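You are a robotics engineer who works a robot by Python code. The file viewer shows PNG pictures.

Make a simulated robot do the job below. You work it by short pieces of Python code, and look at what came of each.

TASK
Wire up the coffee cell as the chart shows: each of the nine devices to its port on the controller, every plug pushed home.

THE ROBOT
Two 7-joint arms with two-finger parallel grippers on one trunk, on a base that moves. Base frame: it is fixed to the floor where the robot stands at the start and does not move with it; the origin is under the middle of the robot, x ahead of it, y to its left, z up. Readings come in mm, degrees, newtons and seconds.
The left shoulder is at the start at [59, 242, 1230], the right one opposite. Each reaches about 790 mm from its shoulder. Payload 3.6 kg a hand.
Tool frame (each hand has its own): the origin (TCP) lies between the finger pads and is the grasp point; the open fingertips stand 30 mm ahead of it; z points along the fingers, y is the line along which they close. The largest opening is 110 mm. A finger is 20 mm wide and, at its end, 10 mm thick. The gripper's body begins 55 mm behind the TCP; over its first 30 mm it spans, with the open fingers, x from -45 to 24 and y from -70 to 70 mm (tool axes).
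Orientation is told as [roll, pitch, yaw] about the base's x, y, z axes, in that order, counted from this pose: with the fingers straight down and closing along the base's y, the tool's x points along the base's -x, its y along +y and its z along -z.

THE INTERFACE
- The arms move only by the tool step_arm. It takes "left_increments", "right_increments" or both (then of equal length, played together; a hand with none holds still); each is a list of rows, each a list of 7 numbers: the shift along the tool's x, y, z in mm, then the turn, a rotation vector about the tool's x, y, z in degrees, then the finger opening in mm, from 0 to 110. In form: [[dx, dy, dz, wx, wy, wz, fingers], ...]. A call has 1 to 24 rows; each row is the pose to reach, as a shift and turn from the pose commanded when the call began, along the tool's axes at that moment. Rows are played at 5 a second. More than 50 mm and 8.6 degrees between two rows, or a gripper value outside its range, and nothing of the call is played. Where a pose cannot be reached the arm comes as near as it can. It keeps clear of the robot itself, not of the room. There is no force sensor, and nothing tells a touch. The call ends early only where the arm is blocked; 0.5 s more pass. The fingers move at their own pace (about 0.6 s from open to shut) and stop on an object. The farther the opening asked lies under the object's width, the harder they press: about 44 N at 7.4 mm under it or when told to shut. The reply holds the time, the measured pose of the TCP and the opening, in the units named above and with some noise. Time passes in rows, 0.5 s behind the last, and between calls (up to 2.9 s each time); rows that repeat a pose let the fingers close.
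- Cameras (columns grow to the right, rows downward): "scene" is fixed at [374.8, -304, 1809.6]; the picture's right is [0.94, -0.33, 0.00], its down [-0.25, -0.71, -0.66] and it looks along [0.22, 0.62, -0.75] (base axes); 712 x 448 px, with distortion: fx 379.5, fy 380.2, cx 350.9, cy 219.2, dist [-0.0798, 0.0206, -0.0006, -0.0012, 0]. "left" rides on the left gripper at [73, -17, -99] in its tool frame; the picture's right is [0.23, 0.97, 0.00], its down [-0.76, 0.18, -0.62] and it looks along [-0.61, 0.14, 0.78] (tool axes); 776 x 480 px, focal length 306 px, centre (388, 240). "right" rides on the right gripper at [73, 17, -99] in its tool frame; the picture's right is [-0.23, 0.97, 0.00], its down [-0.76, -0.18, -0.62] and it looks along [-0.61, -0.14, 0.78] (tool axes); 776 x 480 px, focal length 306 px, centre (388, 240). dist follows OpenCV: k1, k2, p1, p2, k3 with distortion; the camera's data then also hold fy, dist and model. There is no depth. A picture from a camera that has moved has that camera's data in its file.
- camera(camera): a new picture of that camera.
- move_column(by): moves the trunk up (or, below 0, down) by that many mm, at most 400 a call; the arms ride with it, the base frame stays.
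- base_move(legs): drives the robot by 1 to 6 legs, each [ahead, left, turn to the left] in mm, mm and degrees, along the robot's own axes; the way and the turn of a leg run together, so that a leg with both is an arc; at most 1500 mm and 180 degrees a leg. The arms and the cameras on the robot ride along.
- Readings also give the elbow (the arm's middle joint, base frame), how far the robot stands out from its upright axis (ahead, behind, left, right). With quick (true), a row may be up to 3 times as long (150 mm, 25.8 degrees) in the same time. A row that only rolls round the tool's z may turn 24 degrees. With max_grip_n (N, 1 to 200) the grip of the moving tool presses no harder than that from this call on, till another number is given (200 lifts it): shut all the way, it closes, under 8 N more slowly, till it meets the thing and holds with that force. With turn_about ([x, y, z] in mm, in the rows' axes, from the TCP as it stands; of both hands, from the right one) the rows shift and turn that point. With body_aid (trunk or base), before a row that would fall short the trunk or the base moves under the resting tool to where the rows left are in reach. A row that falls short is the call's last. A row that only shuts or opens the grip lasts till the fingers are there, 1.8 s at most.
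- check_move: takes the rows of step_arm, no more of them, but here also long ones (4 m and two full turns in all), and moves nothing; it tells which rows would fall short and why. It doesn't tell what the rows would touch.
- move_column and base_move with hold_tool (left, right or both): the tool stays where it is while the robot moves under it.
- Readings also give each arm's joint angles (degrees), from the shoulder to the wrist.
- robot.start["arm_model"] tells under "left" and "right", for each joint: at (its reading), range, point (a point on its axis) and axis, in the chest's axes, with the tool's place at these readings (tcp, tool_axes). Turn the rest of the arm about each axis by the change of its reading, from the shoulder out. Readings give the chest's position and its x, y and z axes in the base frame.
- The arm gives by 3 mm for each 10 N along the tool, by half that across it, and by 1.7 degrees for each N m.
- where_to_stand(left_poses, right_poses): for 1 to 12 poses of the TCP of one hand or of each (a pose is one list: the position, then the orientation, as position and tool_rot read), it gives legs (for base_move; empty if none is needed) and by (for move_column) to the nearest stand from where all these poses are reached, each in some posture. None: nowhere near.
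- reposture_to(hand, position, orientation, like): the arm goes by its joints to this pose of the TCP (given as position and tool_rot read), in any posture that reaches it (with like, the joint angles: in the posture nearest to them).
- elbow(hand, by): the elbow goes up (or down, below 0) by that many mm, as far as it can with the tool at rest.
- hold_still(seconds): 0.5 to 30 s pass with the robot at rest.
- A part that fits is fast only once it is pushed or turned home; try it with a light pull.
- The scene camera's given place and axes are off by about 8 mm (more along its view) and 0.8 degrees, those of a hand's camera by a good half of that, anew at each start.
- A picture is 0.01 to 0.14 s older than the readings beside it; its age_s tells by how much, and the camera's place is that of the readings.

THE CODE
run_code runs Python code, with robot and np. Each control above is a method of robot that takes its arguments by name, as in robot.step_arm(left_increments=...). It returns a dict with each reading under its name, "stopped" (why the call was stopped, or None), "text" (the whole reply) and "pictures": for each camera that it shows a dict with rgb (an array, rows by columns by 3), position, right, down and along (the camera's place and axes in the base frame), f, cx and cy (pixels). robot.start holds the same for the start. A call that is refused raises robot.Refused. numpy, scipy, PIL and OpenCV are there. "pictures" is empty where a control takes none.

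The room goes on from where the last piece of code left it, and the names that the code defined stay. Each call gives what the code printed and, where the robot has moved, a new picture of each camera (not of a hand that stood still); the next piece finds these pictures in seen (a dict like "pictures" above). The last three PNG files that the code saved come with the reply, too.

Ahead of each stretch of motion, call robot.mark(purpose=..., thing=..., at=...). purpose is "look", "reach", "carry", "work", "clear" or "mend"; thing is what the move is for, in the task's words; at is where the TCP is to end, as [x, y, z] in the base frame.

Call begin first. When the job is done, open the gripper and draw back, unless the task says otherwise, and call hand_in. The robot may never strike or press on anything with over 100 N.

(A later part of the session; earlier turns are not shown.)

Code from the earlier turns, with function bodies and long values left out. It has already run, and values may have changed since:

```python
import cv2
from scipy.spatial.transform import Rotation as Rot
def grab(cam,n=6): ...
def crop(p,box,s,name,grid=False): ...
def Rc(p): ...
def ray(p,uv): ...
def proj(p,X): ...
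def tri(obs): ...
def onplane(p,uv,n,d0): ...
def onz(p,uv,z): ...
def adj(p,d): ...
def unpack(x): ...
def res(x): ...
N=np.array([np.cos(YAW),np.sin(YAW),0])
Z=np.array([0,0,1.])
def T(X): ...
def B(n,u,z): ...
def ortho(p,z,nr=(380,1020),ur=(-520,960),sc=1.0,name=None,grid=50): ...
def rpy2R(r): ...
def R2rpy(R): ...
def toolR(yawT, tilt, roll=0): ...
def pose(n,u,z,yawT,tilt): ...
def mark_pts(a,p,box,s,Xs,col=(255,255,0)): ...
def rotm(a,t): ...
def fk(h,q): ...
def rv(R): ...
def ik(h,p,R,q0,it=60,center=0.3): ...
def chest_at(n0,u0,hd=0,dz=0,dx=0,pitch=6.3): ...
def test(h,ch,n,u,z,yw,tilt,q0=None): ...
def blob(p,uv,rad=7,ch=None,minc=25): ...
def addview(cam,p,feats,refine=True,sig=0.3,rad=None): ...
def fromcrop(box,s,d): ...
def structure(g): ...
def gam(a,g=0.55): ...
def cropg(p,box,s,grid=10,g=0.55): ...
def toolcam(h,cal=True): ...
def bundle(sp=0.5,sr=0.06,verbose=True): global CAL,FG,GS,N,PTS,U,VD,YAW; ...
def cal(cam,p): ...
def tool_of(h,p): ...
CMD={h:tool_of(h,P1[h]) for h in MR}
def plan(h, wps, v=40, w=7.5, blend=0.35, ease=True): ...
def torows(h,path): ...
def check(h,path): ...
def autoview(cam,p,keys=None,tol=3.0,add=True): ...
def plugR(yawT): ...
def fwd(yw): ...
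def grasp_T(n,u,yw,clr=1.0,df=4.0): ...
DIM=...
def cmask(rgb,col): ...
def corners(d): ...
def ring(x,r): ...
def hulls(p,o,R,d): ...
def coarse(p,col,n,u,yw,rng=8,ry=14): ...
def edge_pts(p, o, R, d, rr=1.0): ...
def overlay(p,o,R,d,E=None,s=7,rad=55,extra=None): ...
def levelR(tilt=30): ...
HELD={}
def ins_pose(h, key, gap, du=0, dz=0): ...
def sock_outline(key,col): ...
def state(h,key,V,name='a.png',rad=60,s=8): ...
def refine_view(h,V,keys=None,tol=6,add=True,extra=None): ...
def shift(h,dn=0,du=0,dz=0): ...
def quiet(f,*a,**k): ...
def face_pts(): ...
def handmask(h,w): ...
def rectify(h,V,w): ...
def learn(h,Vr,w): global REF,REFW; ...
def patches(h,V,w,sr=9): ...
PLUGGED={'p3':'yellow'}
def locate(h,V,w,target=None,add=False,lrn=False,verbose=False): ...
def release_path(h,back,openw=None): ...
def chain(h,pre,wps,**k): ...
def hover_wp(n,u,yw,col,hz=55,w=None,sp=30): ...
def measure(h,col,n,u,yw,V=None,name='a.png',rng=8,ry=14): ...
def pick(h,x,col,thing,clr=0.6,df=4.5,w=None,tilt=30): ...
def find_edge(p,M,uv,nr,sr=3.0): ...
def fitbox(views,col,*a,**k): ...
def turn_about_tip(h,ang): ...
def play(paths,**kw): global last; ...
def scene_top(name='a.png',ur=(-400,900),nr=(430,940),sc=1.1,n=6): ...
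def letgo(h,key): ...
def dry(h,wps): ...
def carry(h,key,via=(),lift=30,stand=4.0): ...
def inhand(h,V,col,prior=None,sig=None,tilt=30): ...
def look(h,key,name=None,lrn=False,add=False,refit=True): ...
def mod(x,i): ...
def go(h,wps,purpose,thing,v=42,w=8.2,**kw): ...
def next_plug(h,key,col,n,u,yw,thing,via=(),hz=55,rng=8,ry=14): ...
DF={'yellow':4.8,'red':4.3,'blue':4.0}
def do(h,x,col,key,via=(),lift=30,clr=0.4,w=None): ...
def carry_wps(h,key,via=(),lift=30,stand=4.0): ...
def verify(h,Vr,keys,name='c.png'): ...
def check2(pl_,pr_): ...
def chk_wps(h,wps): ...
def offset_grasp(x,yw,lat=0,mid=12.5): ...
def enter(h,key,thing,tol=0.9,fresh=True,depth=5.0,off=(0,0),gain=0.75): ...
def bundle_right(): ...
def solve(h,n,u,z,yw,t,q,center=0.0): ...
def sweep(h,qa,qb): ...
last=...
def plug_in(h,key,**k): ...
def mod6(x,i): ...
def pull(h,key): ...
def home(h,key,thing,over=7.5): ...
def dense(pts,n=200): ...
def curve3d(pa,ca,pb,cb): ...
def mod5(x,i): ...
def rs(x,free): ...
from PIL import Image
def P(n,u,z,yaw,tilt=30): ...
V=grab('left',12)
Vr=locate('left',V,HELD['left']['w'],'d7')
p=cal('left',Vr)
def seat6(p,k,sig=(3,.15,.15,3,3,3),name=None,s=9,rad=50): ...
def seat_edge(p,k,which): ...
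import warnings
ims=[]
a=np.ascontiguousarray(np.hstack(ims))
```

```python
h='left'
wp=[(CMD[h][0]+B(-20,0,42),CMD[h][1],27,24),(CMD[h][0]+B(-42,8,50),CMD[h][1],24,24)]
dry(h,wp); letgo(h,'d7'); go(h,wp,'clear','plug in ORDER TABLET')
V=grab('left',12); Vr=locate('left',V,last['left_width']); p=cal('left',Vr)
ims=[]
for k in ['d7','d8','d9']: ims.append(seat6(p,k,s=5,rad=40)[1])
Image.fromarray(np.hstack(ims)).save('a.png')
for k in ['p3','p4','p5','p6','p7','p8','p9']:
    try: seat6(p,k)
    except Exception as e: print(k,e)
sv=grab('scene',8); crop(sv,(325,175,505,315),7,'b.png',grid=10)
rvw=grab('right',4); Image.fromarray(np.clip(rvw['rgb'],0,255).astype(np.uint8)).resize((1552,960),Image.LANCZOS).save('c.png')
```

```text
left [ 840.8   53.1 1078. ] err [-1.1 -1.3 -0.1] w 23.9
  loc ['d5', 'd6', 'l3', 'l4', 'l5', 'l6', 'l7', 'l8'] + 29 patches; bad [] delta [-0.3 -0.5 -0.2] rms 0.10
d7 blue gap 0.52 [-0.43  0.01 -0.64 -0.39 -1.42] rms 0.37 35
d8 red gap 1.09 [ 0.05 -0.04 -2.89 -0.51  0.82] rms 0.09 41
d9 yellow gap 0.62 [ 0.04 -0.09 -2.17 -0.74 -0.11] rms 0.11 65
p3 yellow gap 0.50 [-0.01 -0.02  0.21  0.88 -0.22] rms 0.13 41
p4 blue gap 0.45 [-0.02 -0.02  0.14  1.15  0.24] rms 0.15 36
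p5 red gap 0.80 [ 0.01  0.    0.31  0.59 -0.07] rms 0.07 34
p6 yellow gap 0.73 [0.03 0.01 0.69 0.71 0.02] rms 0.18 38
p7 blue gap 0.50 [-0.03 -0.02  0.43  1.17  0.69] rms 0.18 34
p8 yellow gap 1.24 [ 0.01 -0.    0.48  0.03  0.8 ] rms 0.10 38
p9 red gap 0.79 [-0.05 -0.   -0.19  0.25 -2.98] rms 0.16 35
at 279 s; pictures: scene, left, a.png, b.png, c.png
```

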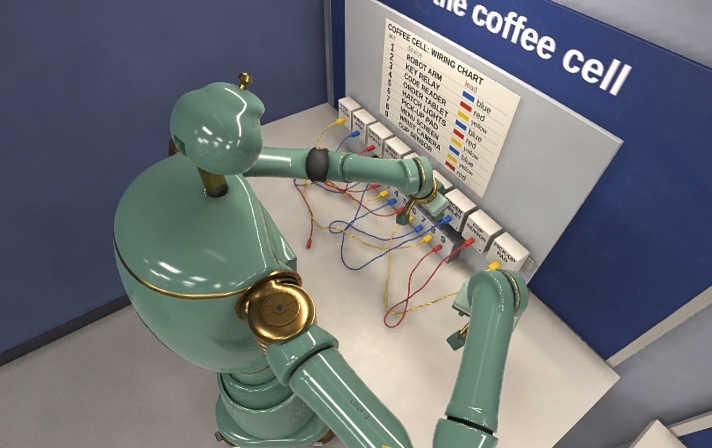

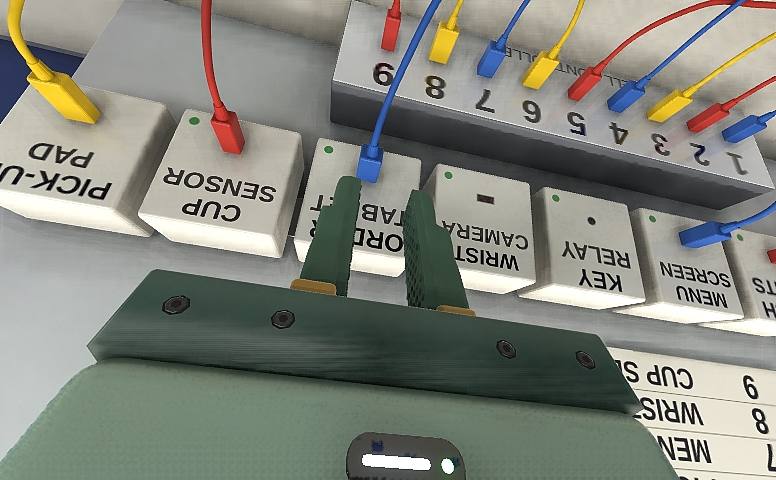

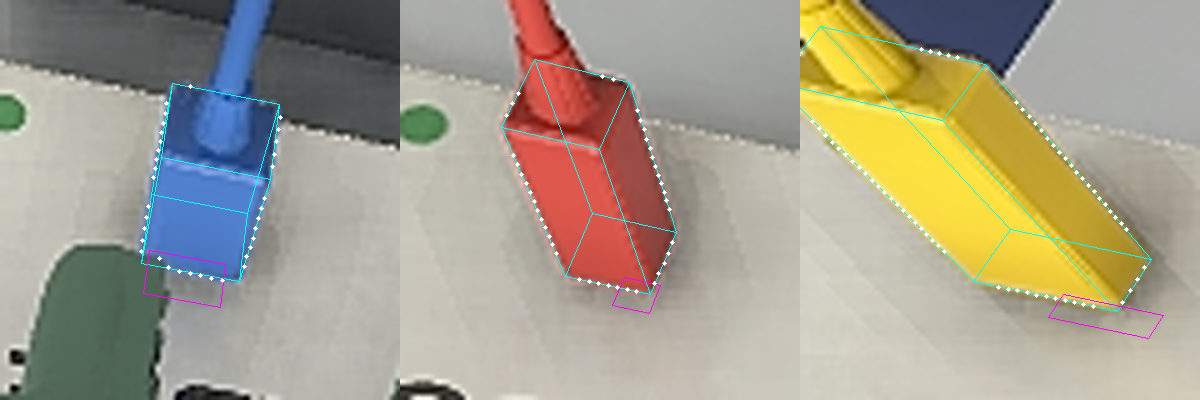

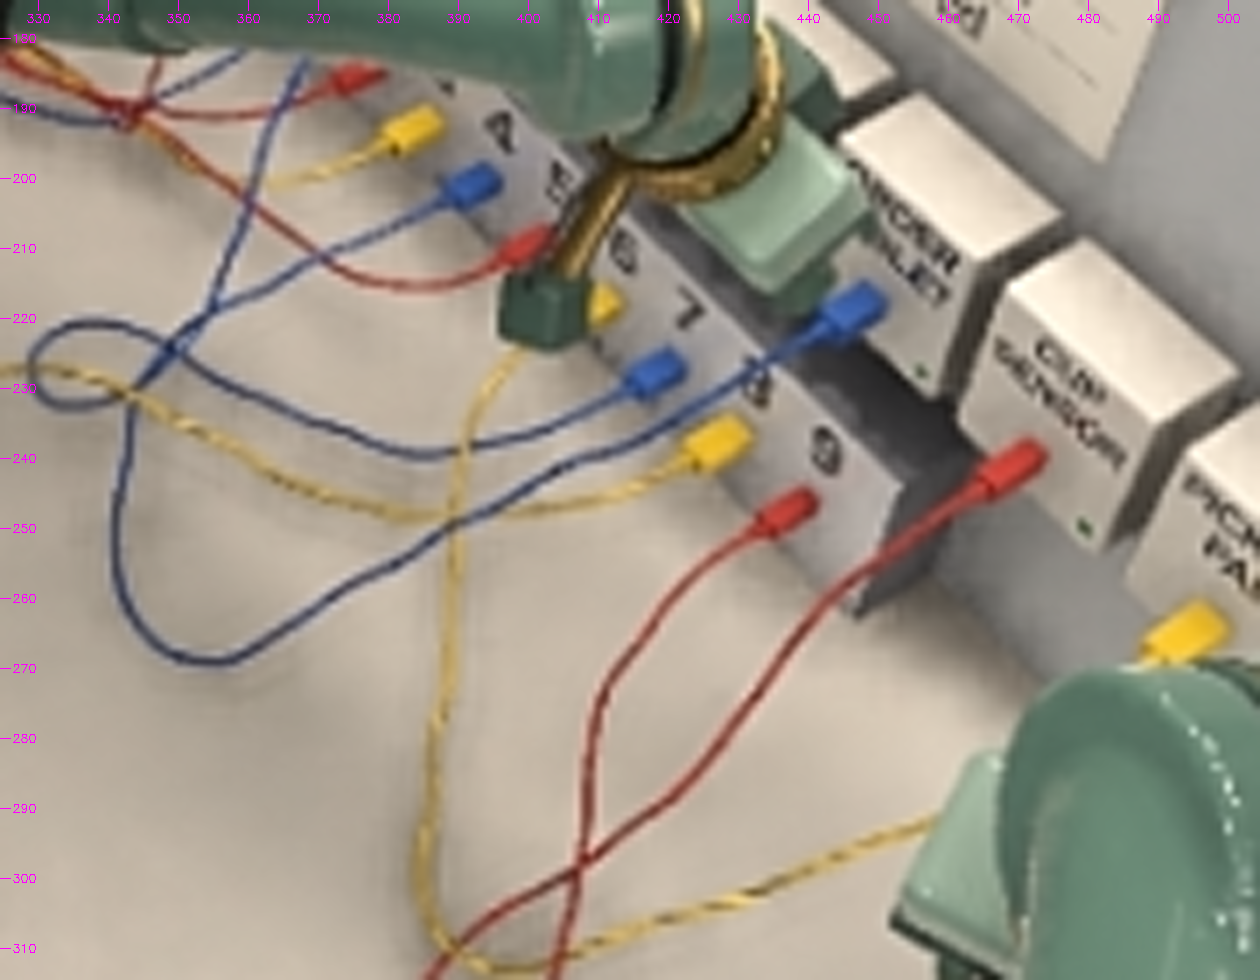

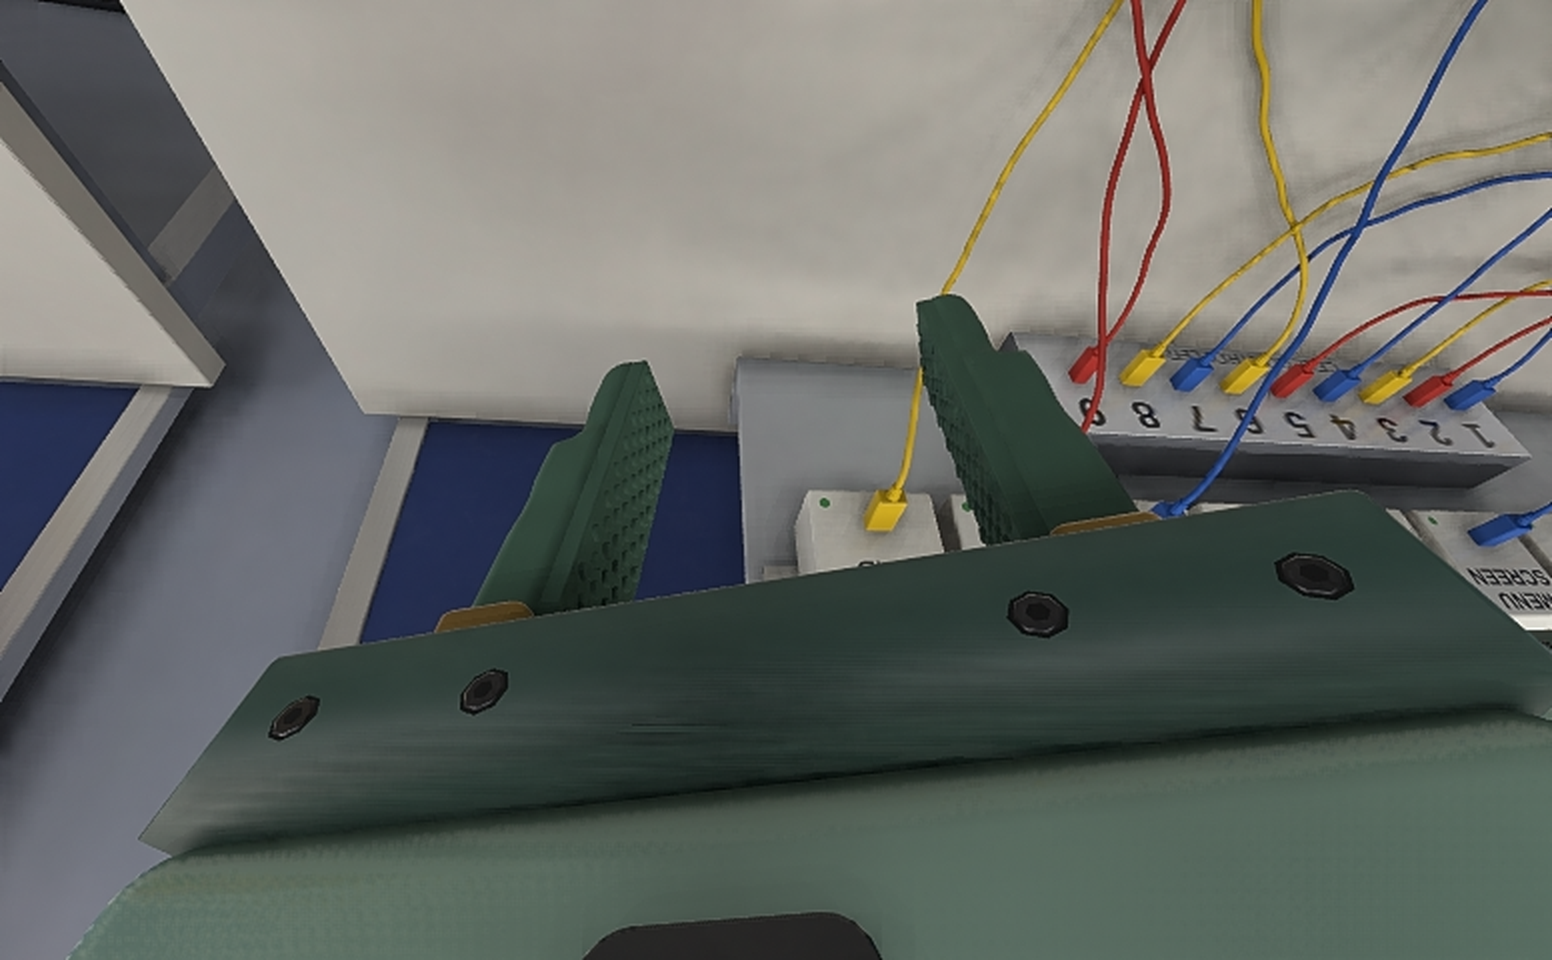

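```python
ps=cal('scene',sv); pr=cal('right',rvw)
cr=np.array([(1190,495),(1220,465),(1250,420),(1290,360),(1330,285),(1360,225),(1400,150),(1440,70),(1480,5)])/2-0.25
cs=np.array([(815,330),(760,365),(700,400),(640,437),(570,462),(500,497),(450,522),(380,575),(300,620),(220,662)])/7+[325,175]-0.5
G3=curve3d(pr,cr,ps,cs); print(G3.round(0))
def body_pts(pos,R,w=9):
    pts=[]
    for z in np.linspace(-55,-110,6):
        for x in np.linspace(-45,24,8):
            for y in np.linspace(-55,55,12): pts.append((x,y,z))
    for dx in (-20,0,20):
        for dy in (-20,0,20):
            for dz in (-20,0,20): pts.append((73+dx,-17+dy,-99+dz))
    return np.array([T(q) for q in pos+np.array(pts)@R.T])
Gd=np.vstack([np.linspace(a,b,6) for a,b in zip(np.vstack([[880,46,1004],G3[:-1,:3]]),G3[:,:3])])
Pr=np.array([912.17-1.0-29.2,92.16,869.0])
for tilt in (30,40):
  for roll in (0,-15,-25,-32):
    R=toolR(0,tilt,roll); pos=B(*Pr)-R@np.array([-10,0,30.])
    bp=body_pts(pos,R); D_=np.linalg.norm(bp[:,None]-Gd[None],axis=2); i,j=np.unravel_index(D_.argmin(),D_.shape)
    print(tilt,roll,T(pos).round(1),'clear',D_.min().round(1),bp[i].round(),Gd[j].round(),'lowest',bp[:,2].min().round(),chk_wps('left',[(pos+B(-10,40,90),R),(pos,R),(pos+N*7,R)]))
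```

```text
[[ 874.   48. 1002.    0.]
 [ 849.   49.  997.    0.]
 [ 825.   56.  983.    0.]
 [ 799.   68.  962.    1.]
 [ 773.   90.  929.    1.]
 [ 752.  105.  902.    0.]
 [ 722.  110.  882.    0.]
 [ 694.  126.  851.    0.]
 [ 670.  137.  831.    0.]]
30 0 [858.3  92.2 890. ] clear 2.2 [848.  47. 998.] [849.  49. 997.] lowest 912.0 every row is in reach
30 -15 [858.3  97.6 889.3] clear 4.6 [811.  64. 975.] [809.  63. 971.] lowest 909.0 every row is in reach
30 -25 [858.3 101.  888. ] clear 6.8 [799.  74. 961.] [799.  68. 962.] lowest 897.0 every row is in reach
30 -32 [858.3 103.3 886.8] clear 12.3 [773.  94. 942.] [778.  85. 935.] lowest 888.0 every row is in reach
40 0 [855.   92.2 885.6] clear 3.2 [780.  87. 938.] [778.  85. 935.] lowest 886.0 every row is in reach
40 -15 [855.   96.4 885. ] clear 2.1 [788.  78. 950.] [789.  76. 949.] lowest 885.0 every row is in reach
40 -25 [855.   99.2 884. ] clear 3.4 [764.  95. 915.] [765.  96. 918.] lowest 883.0 every row is in reach
40 -32 [855.  100.9 883. ] clear 1.7 [787.  77. 949.] [789.  76. 949.] lowest 877.0 every row is in reach
at 279 s; pictures: scene
```

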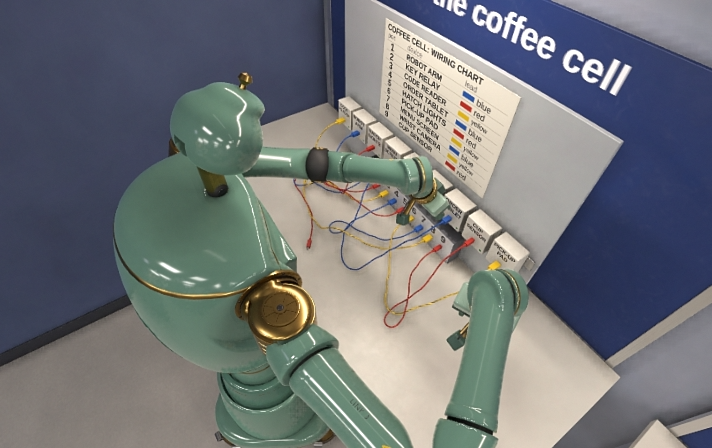

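```python
h='left'; Rp=toolR(0,30,-28); up=B(0,np.sin(np.radians(28)),np.cos(np.radians(28)))
Cp=B(*Pr)-Rp@np.array([-10,0,30.])
wp=[(B(842,140,1035),toolR(0,30,-20),20,40),(Cp+up*90-N*8,Rp,18,36),(Cp+up*20-N*4,Rp,16,22)]
dry(h,wp); go(h,wp,'reach','yellow lead plug in port 8')
V=grab('left',8); Vr=locate('left',V,last['left_width']); p=cal('left',Vr)
tp,tR=tool_of(h,Vr); print('track',(T(tp)-T(CMD[h][0])).round(2))
for k in ['p6','p7','p8','p9']:
    try: seat6(p,k,name='a.png' if k=='p8' else None)
    except Exception as e: print(k,e)
```

```text
left [853.4 110.9 905.2] err [-0.9 -0.5  0. ] w 15.7 q [48, 8, -54, 85, 49, -76, 84] t 281.9
  loc ['l7'] + 7 patches; bad [] delta [-0.2  0.6 -0.2] rms 0.16
track [-1.13  1.59 -0.12]
p6 yellow gap -0.01 [ 0.46  0.19 -0.72 -0.46  0.31] rms 0.18 45
p7 blue gap 0.57 [ 0.01  0.    0.2  -0.57  0.34] rms 0.27 10
p8 yellow gap 0.31 [-0.23  0.03 -0.59 -0.5  -2.08] rms 0.68 24
p9 red gap -0.08 [ 0.02 -0.03 -1.14  0.29  0.38] rms 0.10 38
at 282 s; pictures: scene, left, a.png
```

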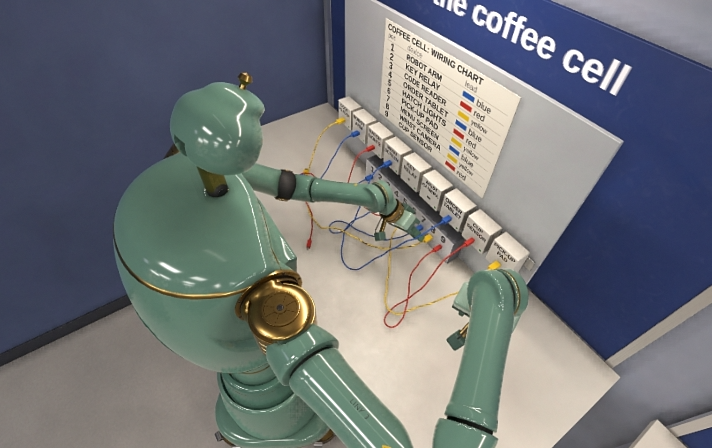

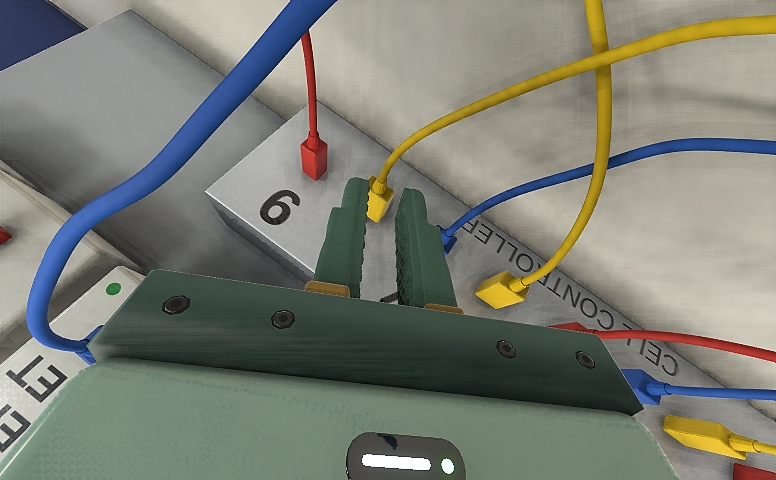

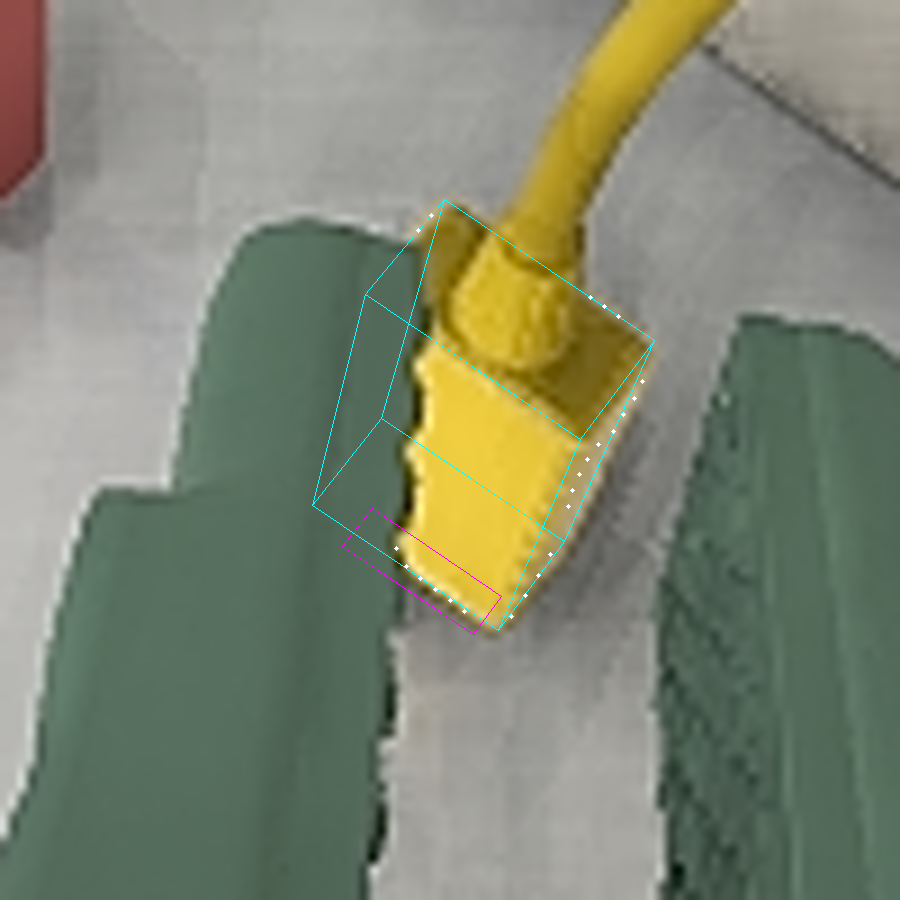

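```python
cor=B(0.5,-1.2,0)
go(h,[(Cp+cor+up*3-N*3.5,Rp,14,12),(Cp+cor-N*2.2,Rp,9,3)],'reach','yellow lead plug in port 8')
def peek(name='a.png'):
    V=grab('left',6); Vr=locate('left',V,last['left_width']); p=cal('left',Vr)
    tp,tR=tool_of('left',Vr); print('track',(T(tp)-T(CMD['left'][0])).round(2),'corner - rear centre',(T(tp+tR@np.array([-10,0,30.]))-Pr).round(2))
    Image.fromarray(overlay(p,PTS['p8'],plugR(0),DIM['yellow'],None,s=8,rad=55)).save(name); return p,T(tp+tR@np.array([-10,0,30.]))-Pr
p,ec=peek()
```

```text
left [856.  101.2 885.8] err [-0.6  0.4 -1.7] w 9.5
  loc [] + 6 patches; bad [] delta [0.6 1.2 0.2] rms 0.13
track [-1.32  1.15 -1.02] corner - rear centre [-3.11 -0.07 -1.12]
at 284 s; pictures: scene, left, a.png
```

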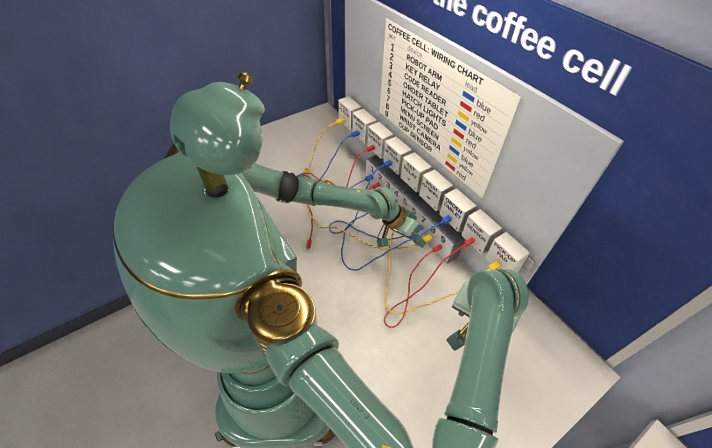

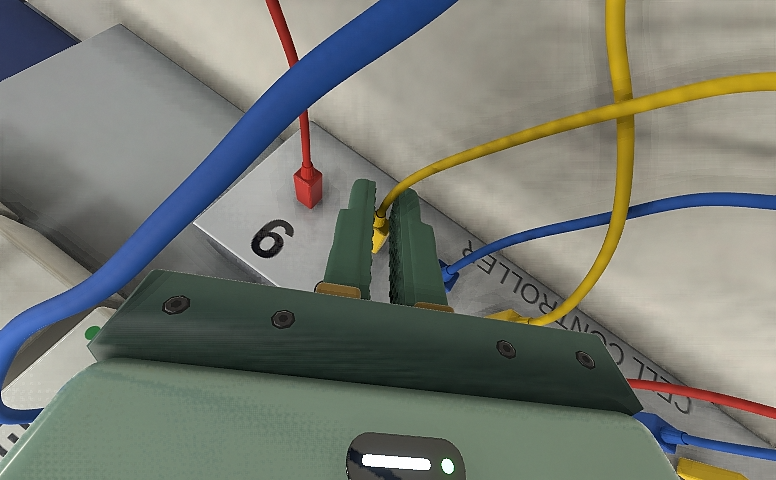

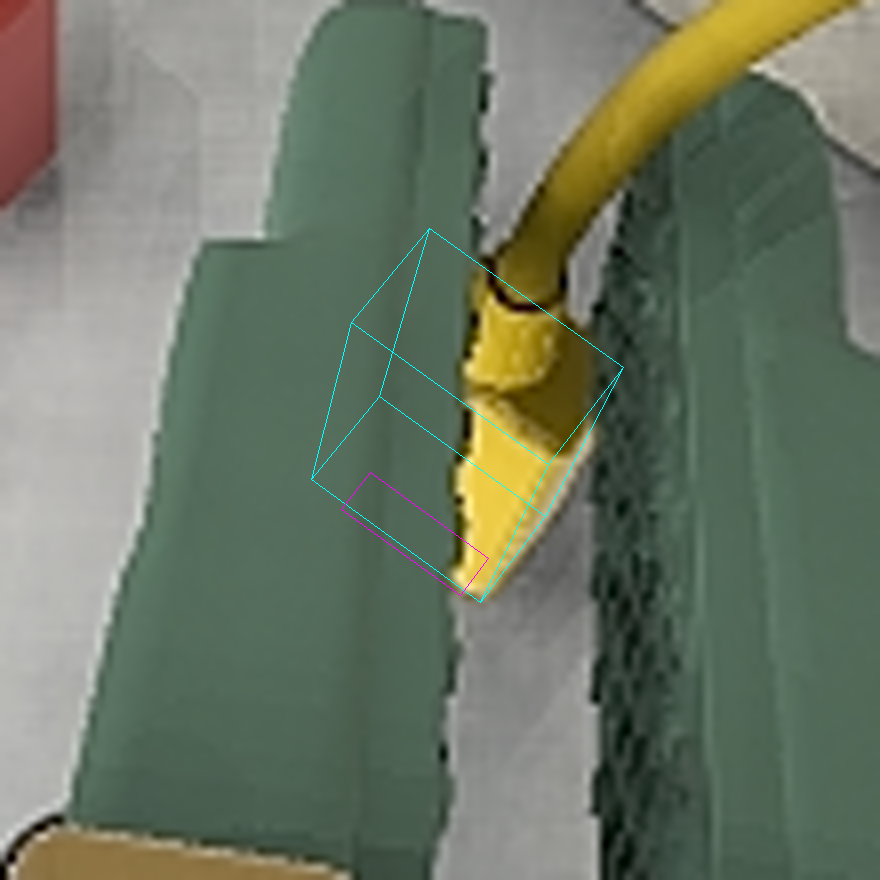

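```python
go(h,[(shift(h,10.0,0,0.5),Rp,9,3.5)],'work','press yellow lead plug home in port 8')
p,ec=peek()
```

```text
left [857.8  99.  887.2] err [-8.8 -1.8 -0.8] w 9.0
  loc ['l7'] + 6 patches; bad [] delta [-0.   0.2  0.2] rms 0.14
track [-8.34  0.1  -0.47] corner - rear centre [-0.4  -1.24 -0.34]
at 285 s; pictures: scene, a.png
```

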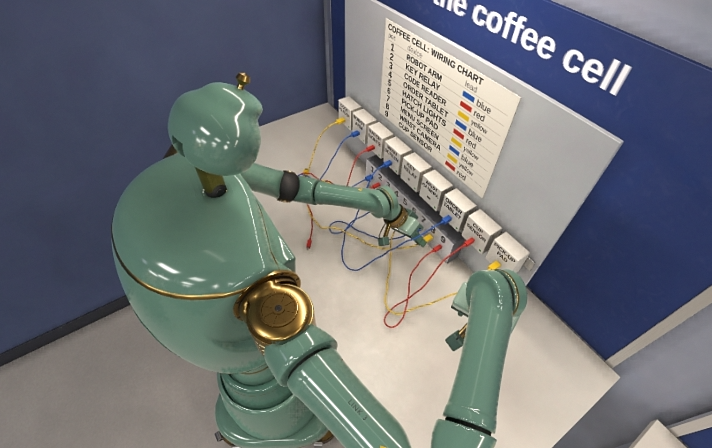

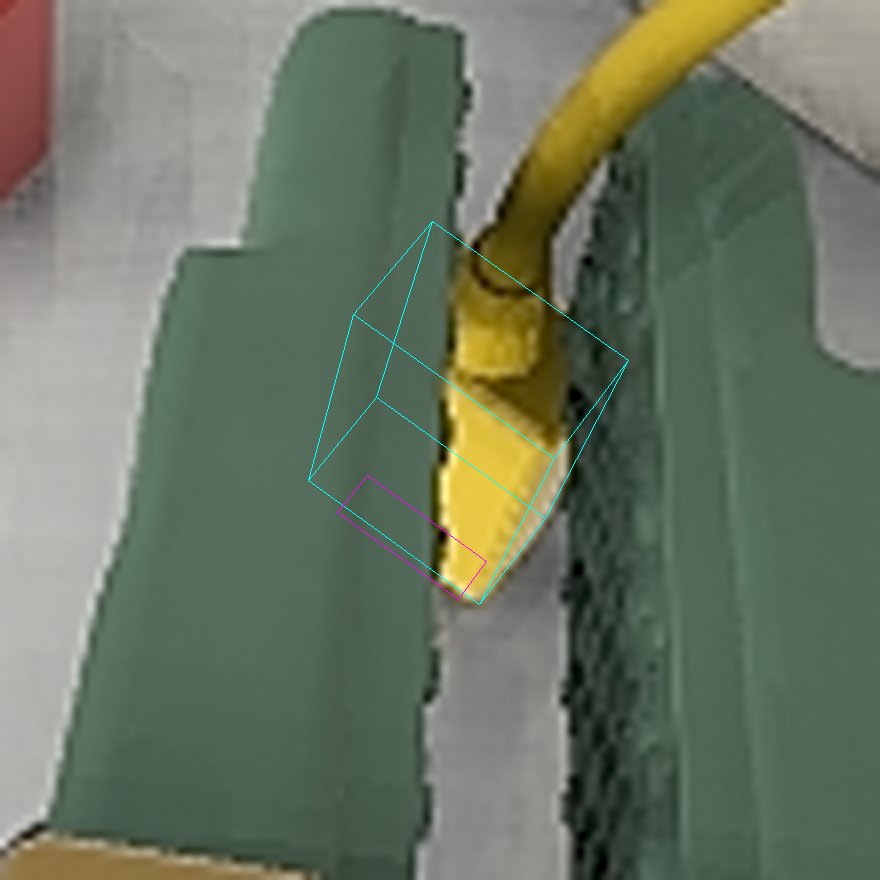

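```python
sv=grab('scene',10)
ortho(cal('scene',sv),825.5,(540,660),(240,400),7,'a.png',grid=10)
ortho(cal('scene',sv),824,(500,900),(150,720),2.5,'b.png');
g=grasp_T(578,293,-130)
print(g)
print(chk_wps('left',[(Cp+up*90-N*10,Rp),P(760,230,990,-40),P(660,300,940,-95),P(g[0],g[1],906,-130),P(g[0],g[1],851,-130),P(g[0],g[1],885,-130),P(680,290,980,-70),P(780,250,1025,-15),P(890,230,1030,0)]))
print(last['text'])
```

```text
[595.5  313.86 851.53]
every row is in reach
time_s: 284.8
left_position: [811.8, 294.3, 887.2]
left_tool_rot: [-31.1, -25.5, 27.9]
left_width: 9.0
left_joint angles: [48.6, 6.1, -56.0, 78.6, 48.2, -71.7, 82.1]
left_elbow: [475.0, 521.9, 1008.4]
right_position: [734.2, -71.6, 1111.3]
right_tool_rot: [-0.1, -18.2, 35.4]
right_width: 59.5
right_joint angles: [96.3, 86.9, -77.8, 122.6, 122.8, -99.5, 44.5]
right_elbow: [483.3, -300.3, 1235.1]
left joints allow a turn about the tool's z of: [330.0, -110.0]
trunk travel left (down, up): [-346.0, 417.0]
robot x, y, heading: [252.3, 213.6, 13.0]
stands out: [584.0, 324.0, 324.0, 617.0]
chest position: [292.9, 222.3, 1233.6]
chest axes: [[0.9686, 0.2239, -0.1077], [-0.2252, 0.9743, -0.0001], [0.1049, 0.0244, 0.9942]]
at 285 s; pictures: scene, a.png, b.png
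```

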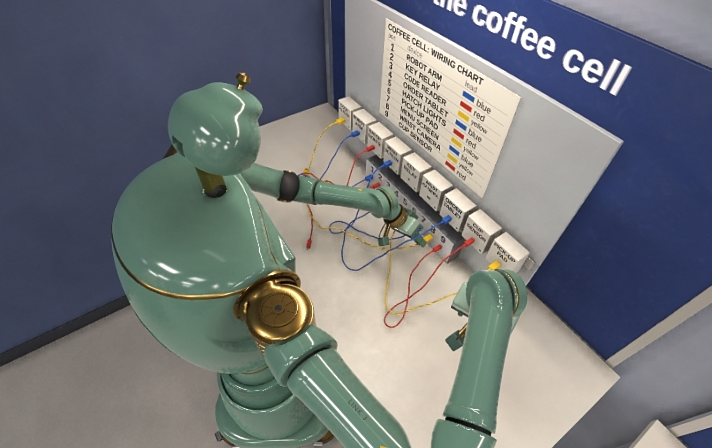

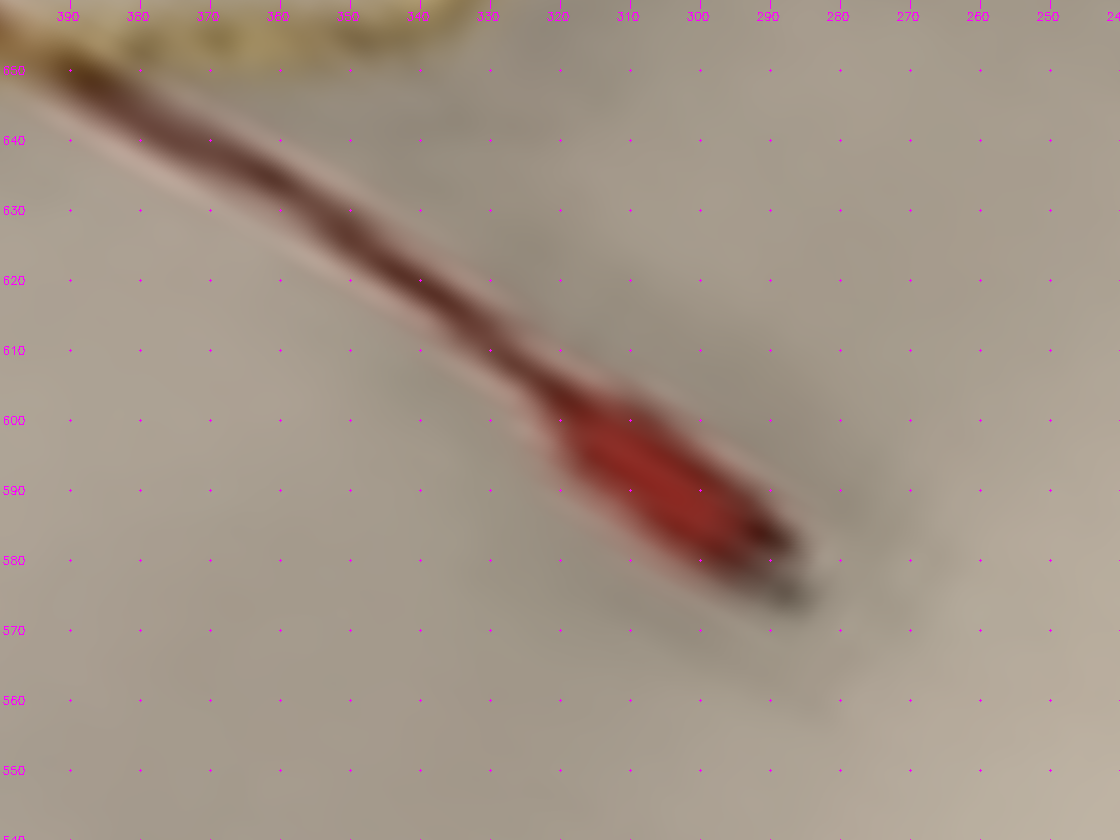

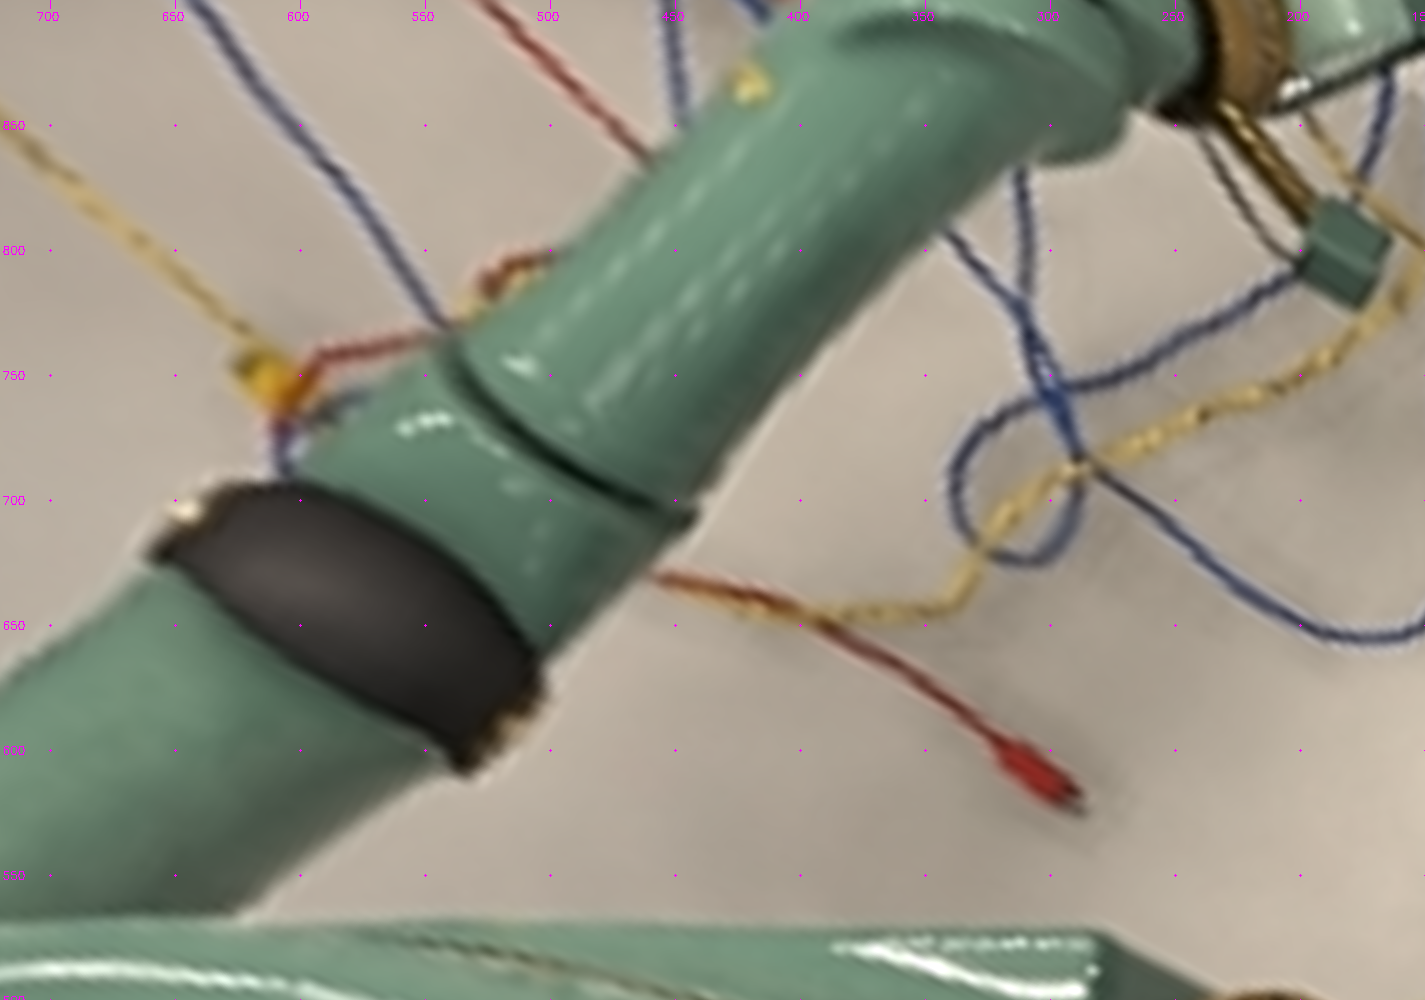

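```python
h='left'
pre=[(shift(h,-11,0,0),Rp,16,6)]
wp=pre+[(Cp+cor+up*35-N*7,Rp,18,22),(Cp+up*95-N*14,Rp,22,36),(B(765,225,990),toolR(-40,30),26,42),(B(655,298,945),toolR(-98,30),29,42),hover_wp(583,294,-126,'red')]
dry(h,wp); go(h,wp,'reach','red lead plug for KEY RELAY')
x,V=measure(h,'red',583,294,-126)
sv=grab('scene',8)
ortho(cal('scene',sv),824,(500,900),(150,720),2.5,'b.png');
crop(sv,(275,140,395,260),10,'c.png',grid=10);
```

```text
left [599.1 315.5 906.8] err [ 0.1 -0.5  0.3] w 28.1 q [39, 54, -56, 123, 114, -98, -38] t 290.0
plug red [ 579.3  293.6 -129.2] rms 0.40 46
at 290 s; pictures: scene, left, a.png, b.png, c.png
```

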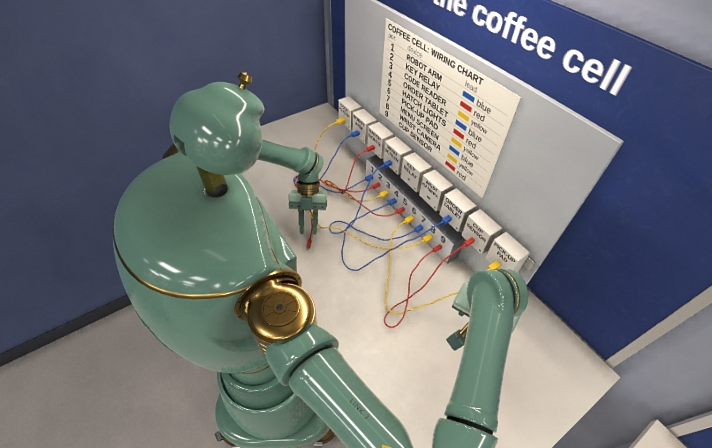

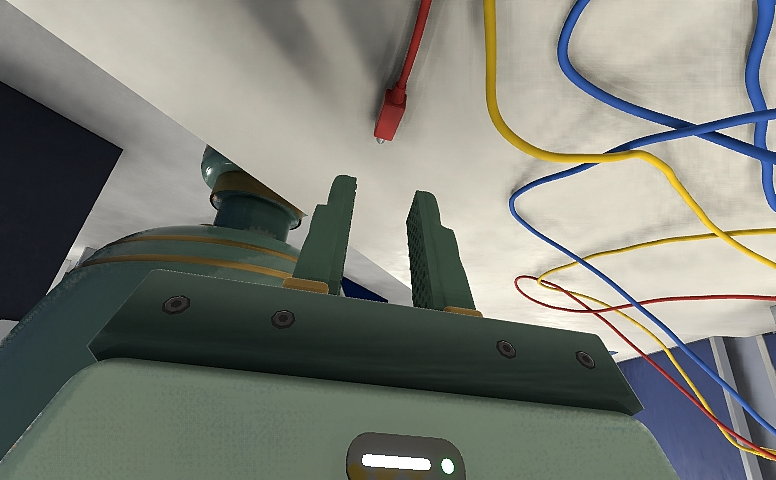

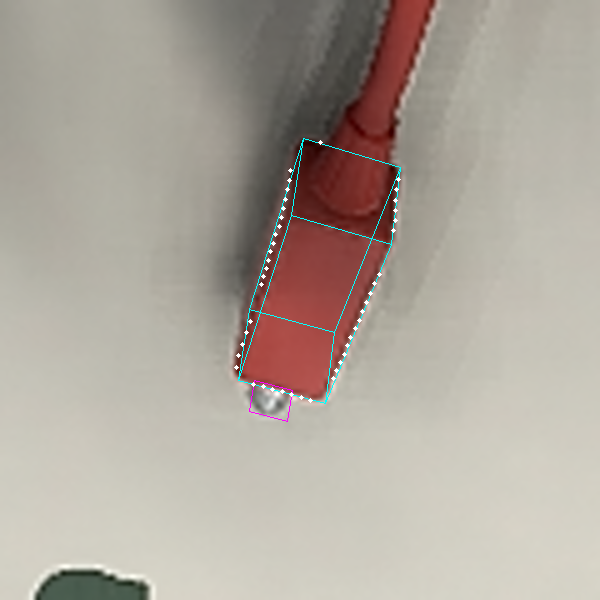

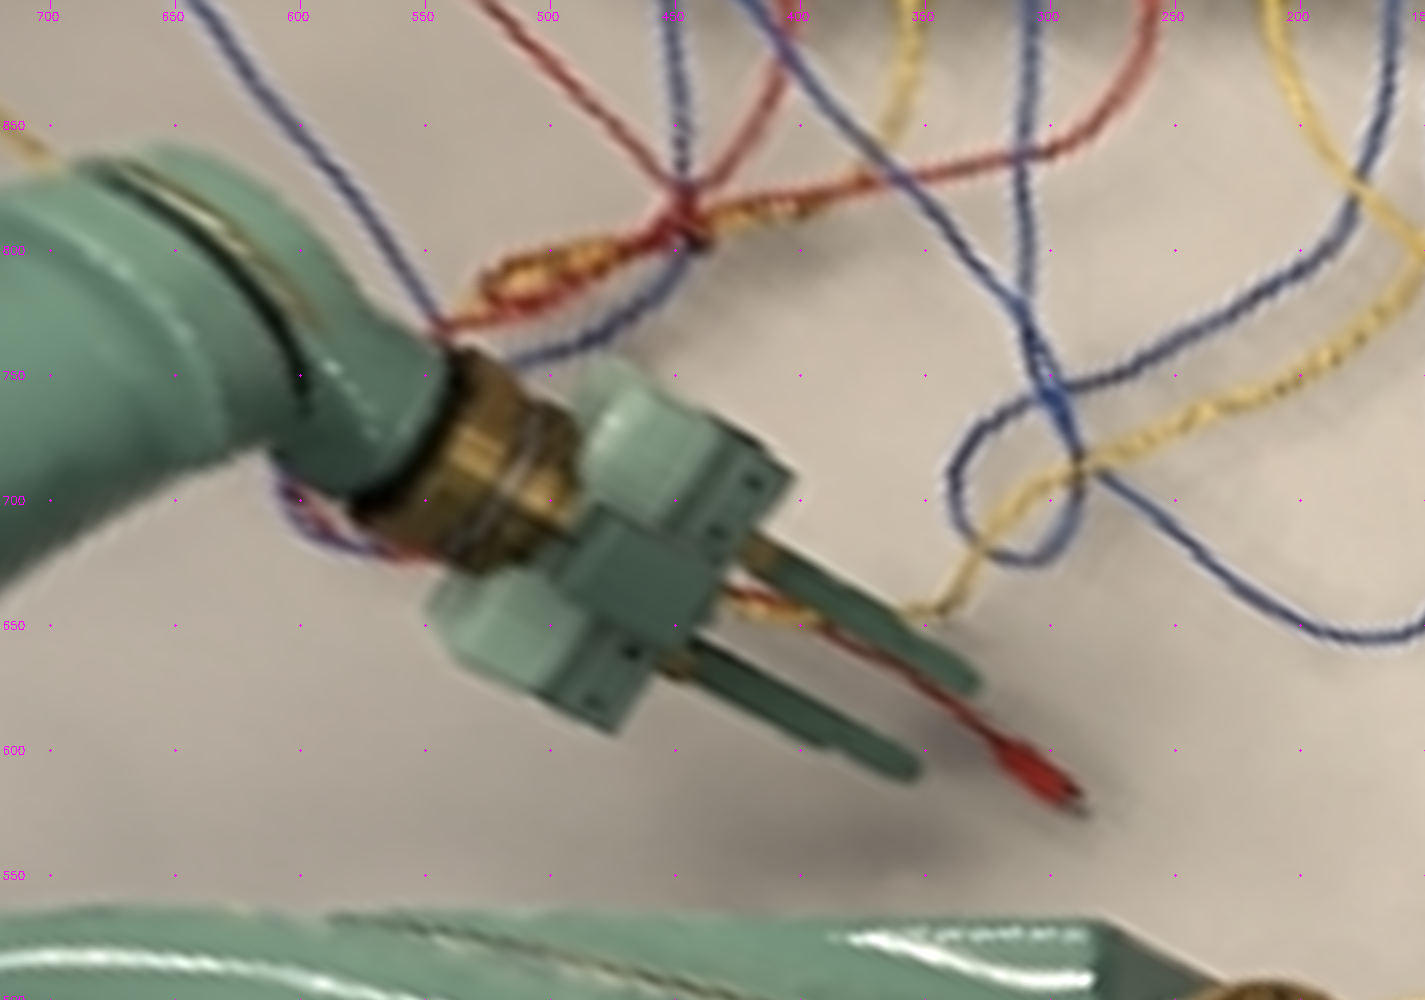

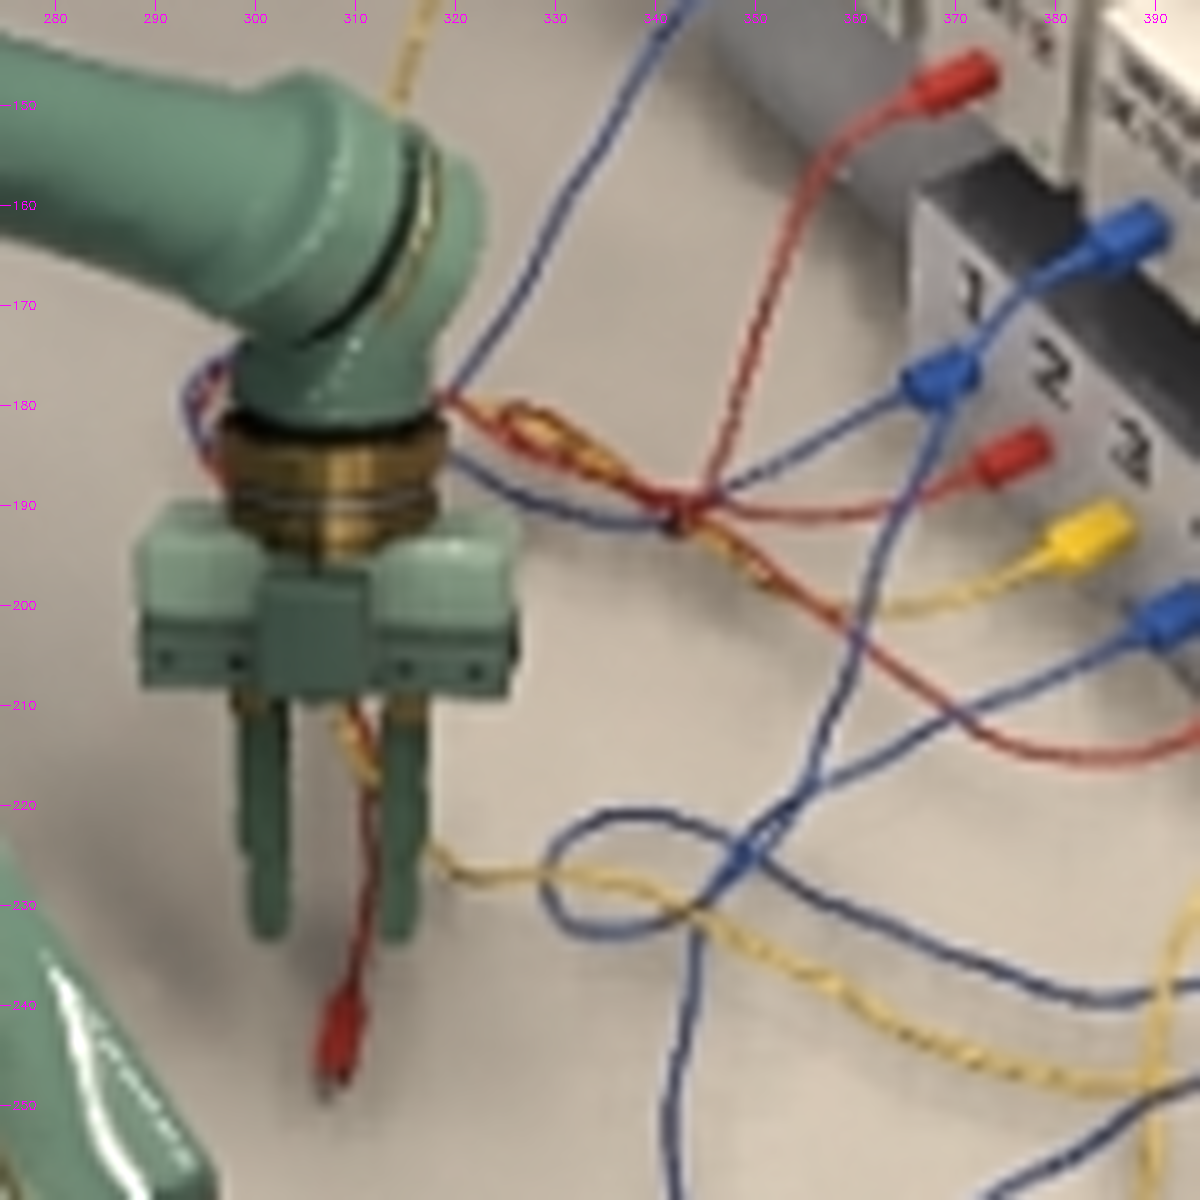

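```python
ok=pick(h,x,'red','red lead plug for KEY RELAY',clr=0.4,df=DF['red']); print(ok,HELD[h]['x'].round(2))
if ok and abs(HELD[h]['x'][3])<3 and abs(HELD[h]['x'][0]-27.2)<3:
    wp=[(CMD[h][0]+Z*30,CMD[h][1],0,24),(B(660,295,965),toolR(-80,30),0,42),(B(745,255,1020),toolR(-25,30),0,36)]
    dry(h,wp); go(h,wp,'carry','red lead plug to KEY RELAY')
    sv=grab('scene',8)
    ortho(cal('scene',sv),824,(500,900),(150,720),2.5,'b.png');
    crop(sv,(275,140,395,260),10,'c.png',grid=10);
```

```text
left [596.2 313.9 851.1] err [-0.5 -1.1  0.2] w 11.0
inhand [ 27.32   0.01 -25.41   0.01  -0.03   0.  ] prior [ 27.23   0.   -26.75  -0.09   0.     0.  ] rms 0.41 27
True [ 27.32   0.01 -25.41   0.01  -0.03   0.  ]
left [ 745.   254.5 1019.7] err [-0.  -0.5 -0.3] w 11.0 q [60, 37, -59, 128, 84, -114, 86] t 295.5
at 296 s; pictures: scene, left, a.png, b.png, c.png
```

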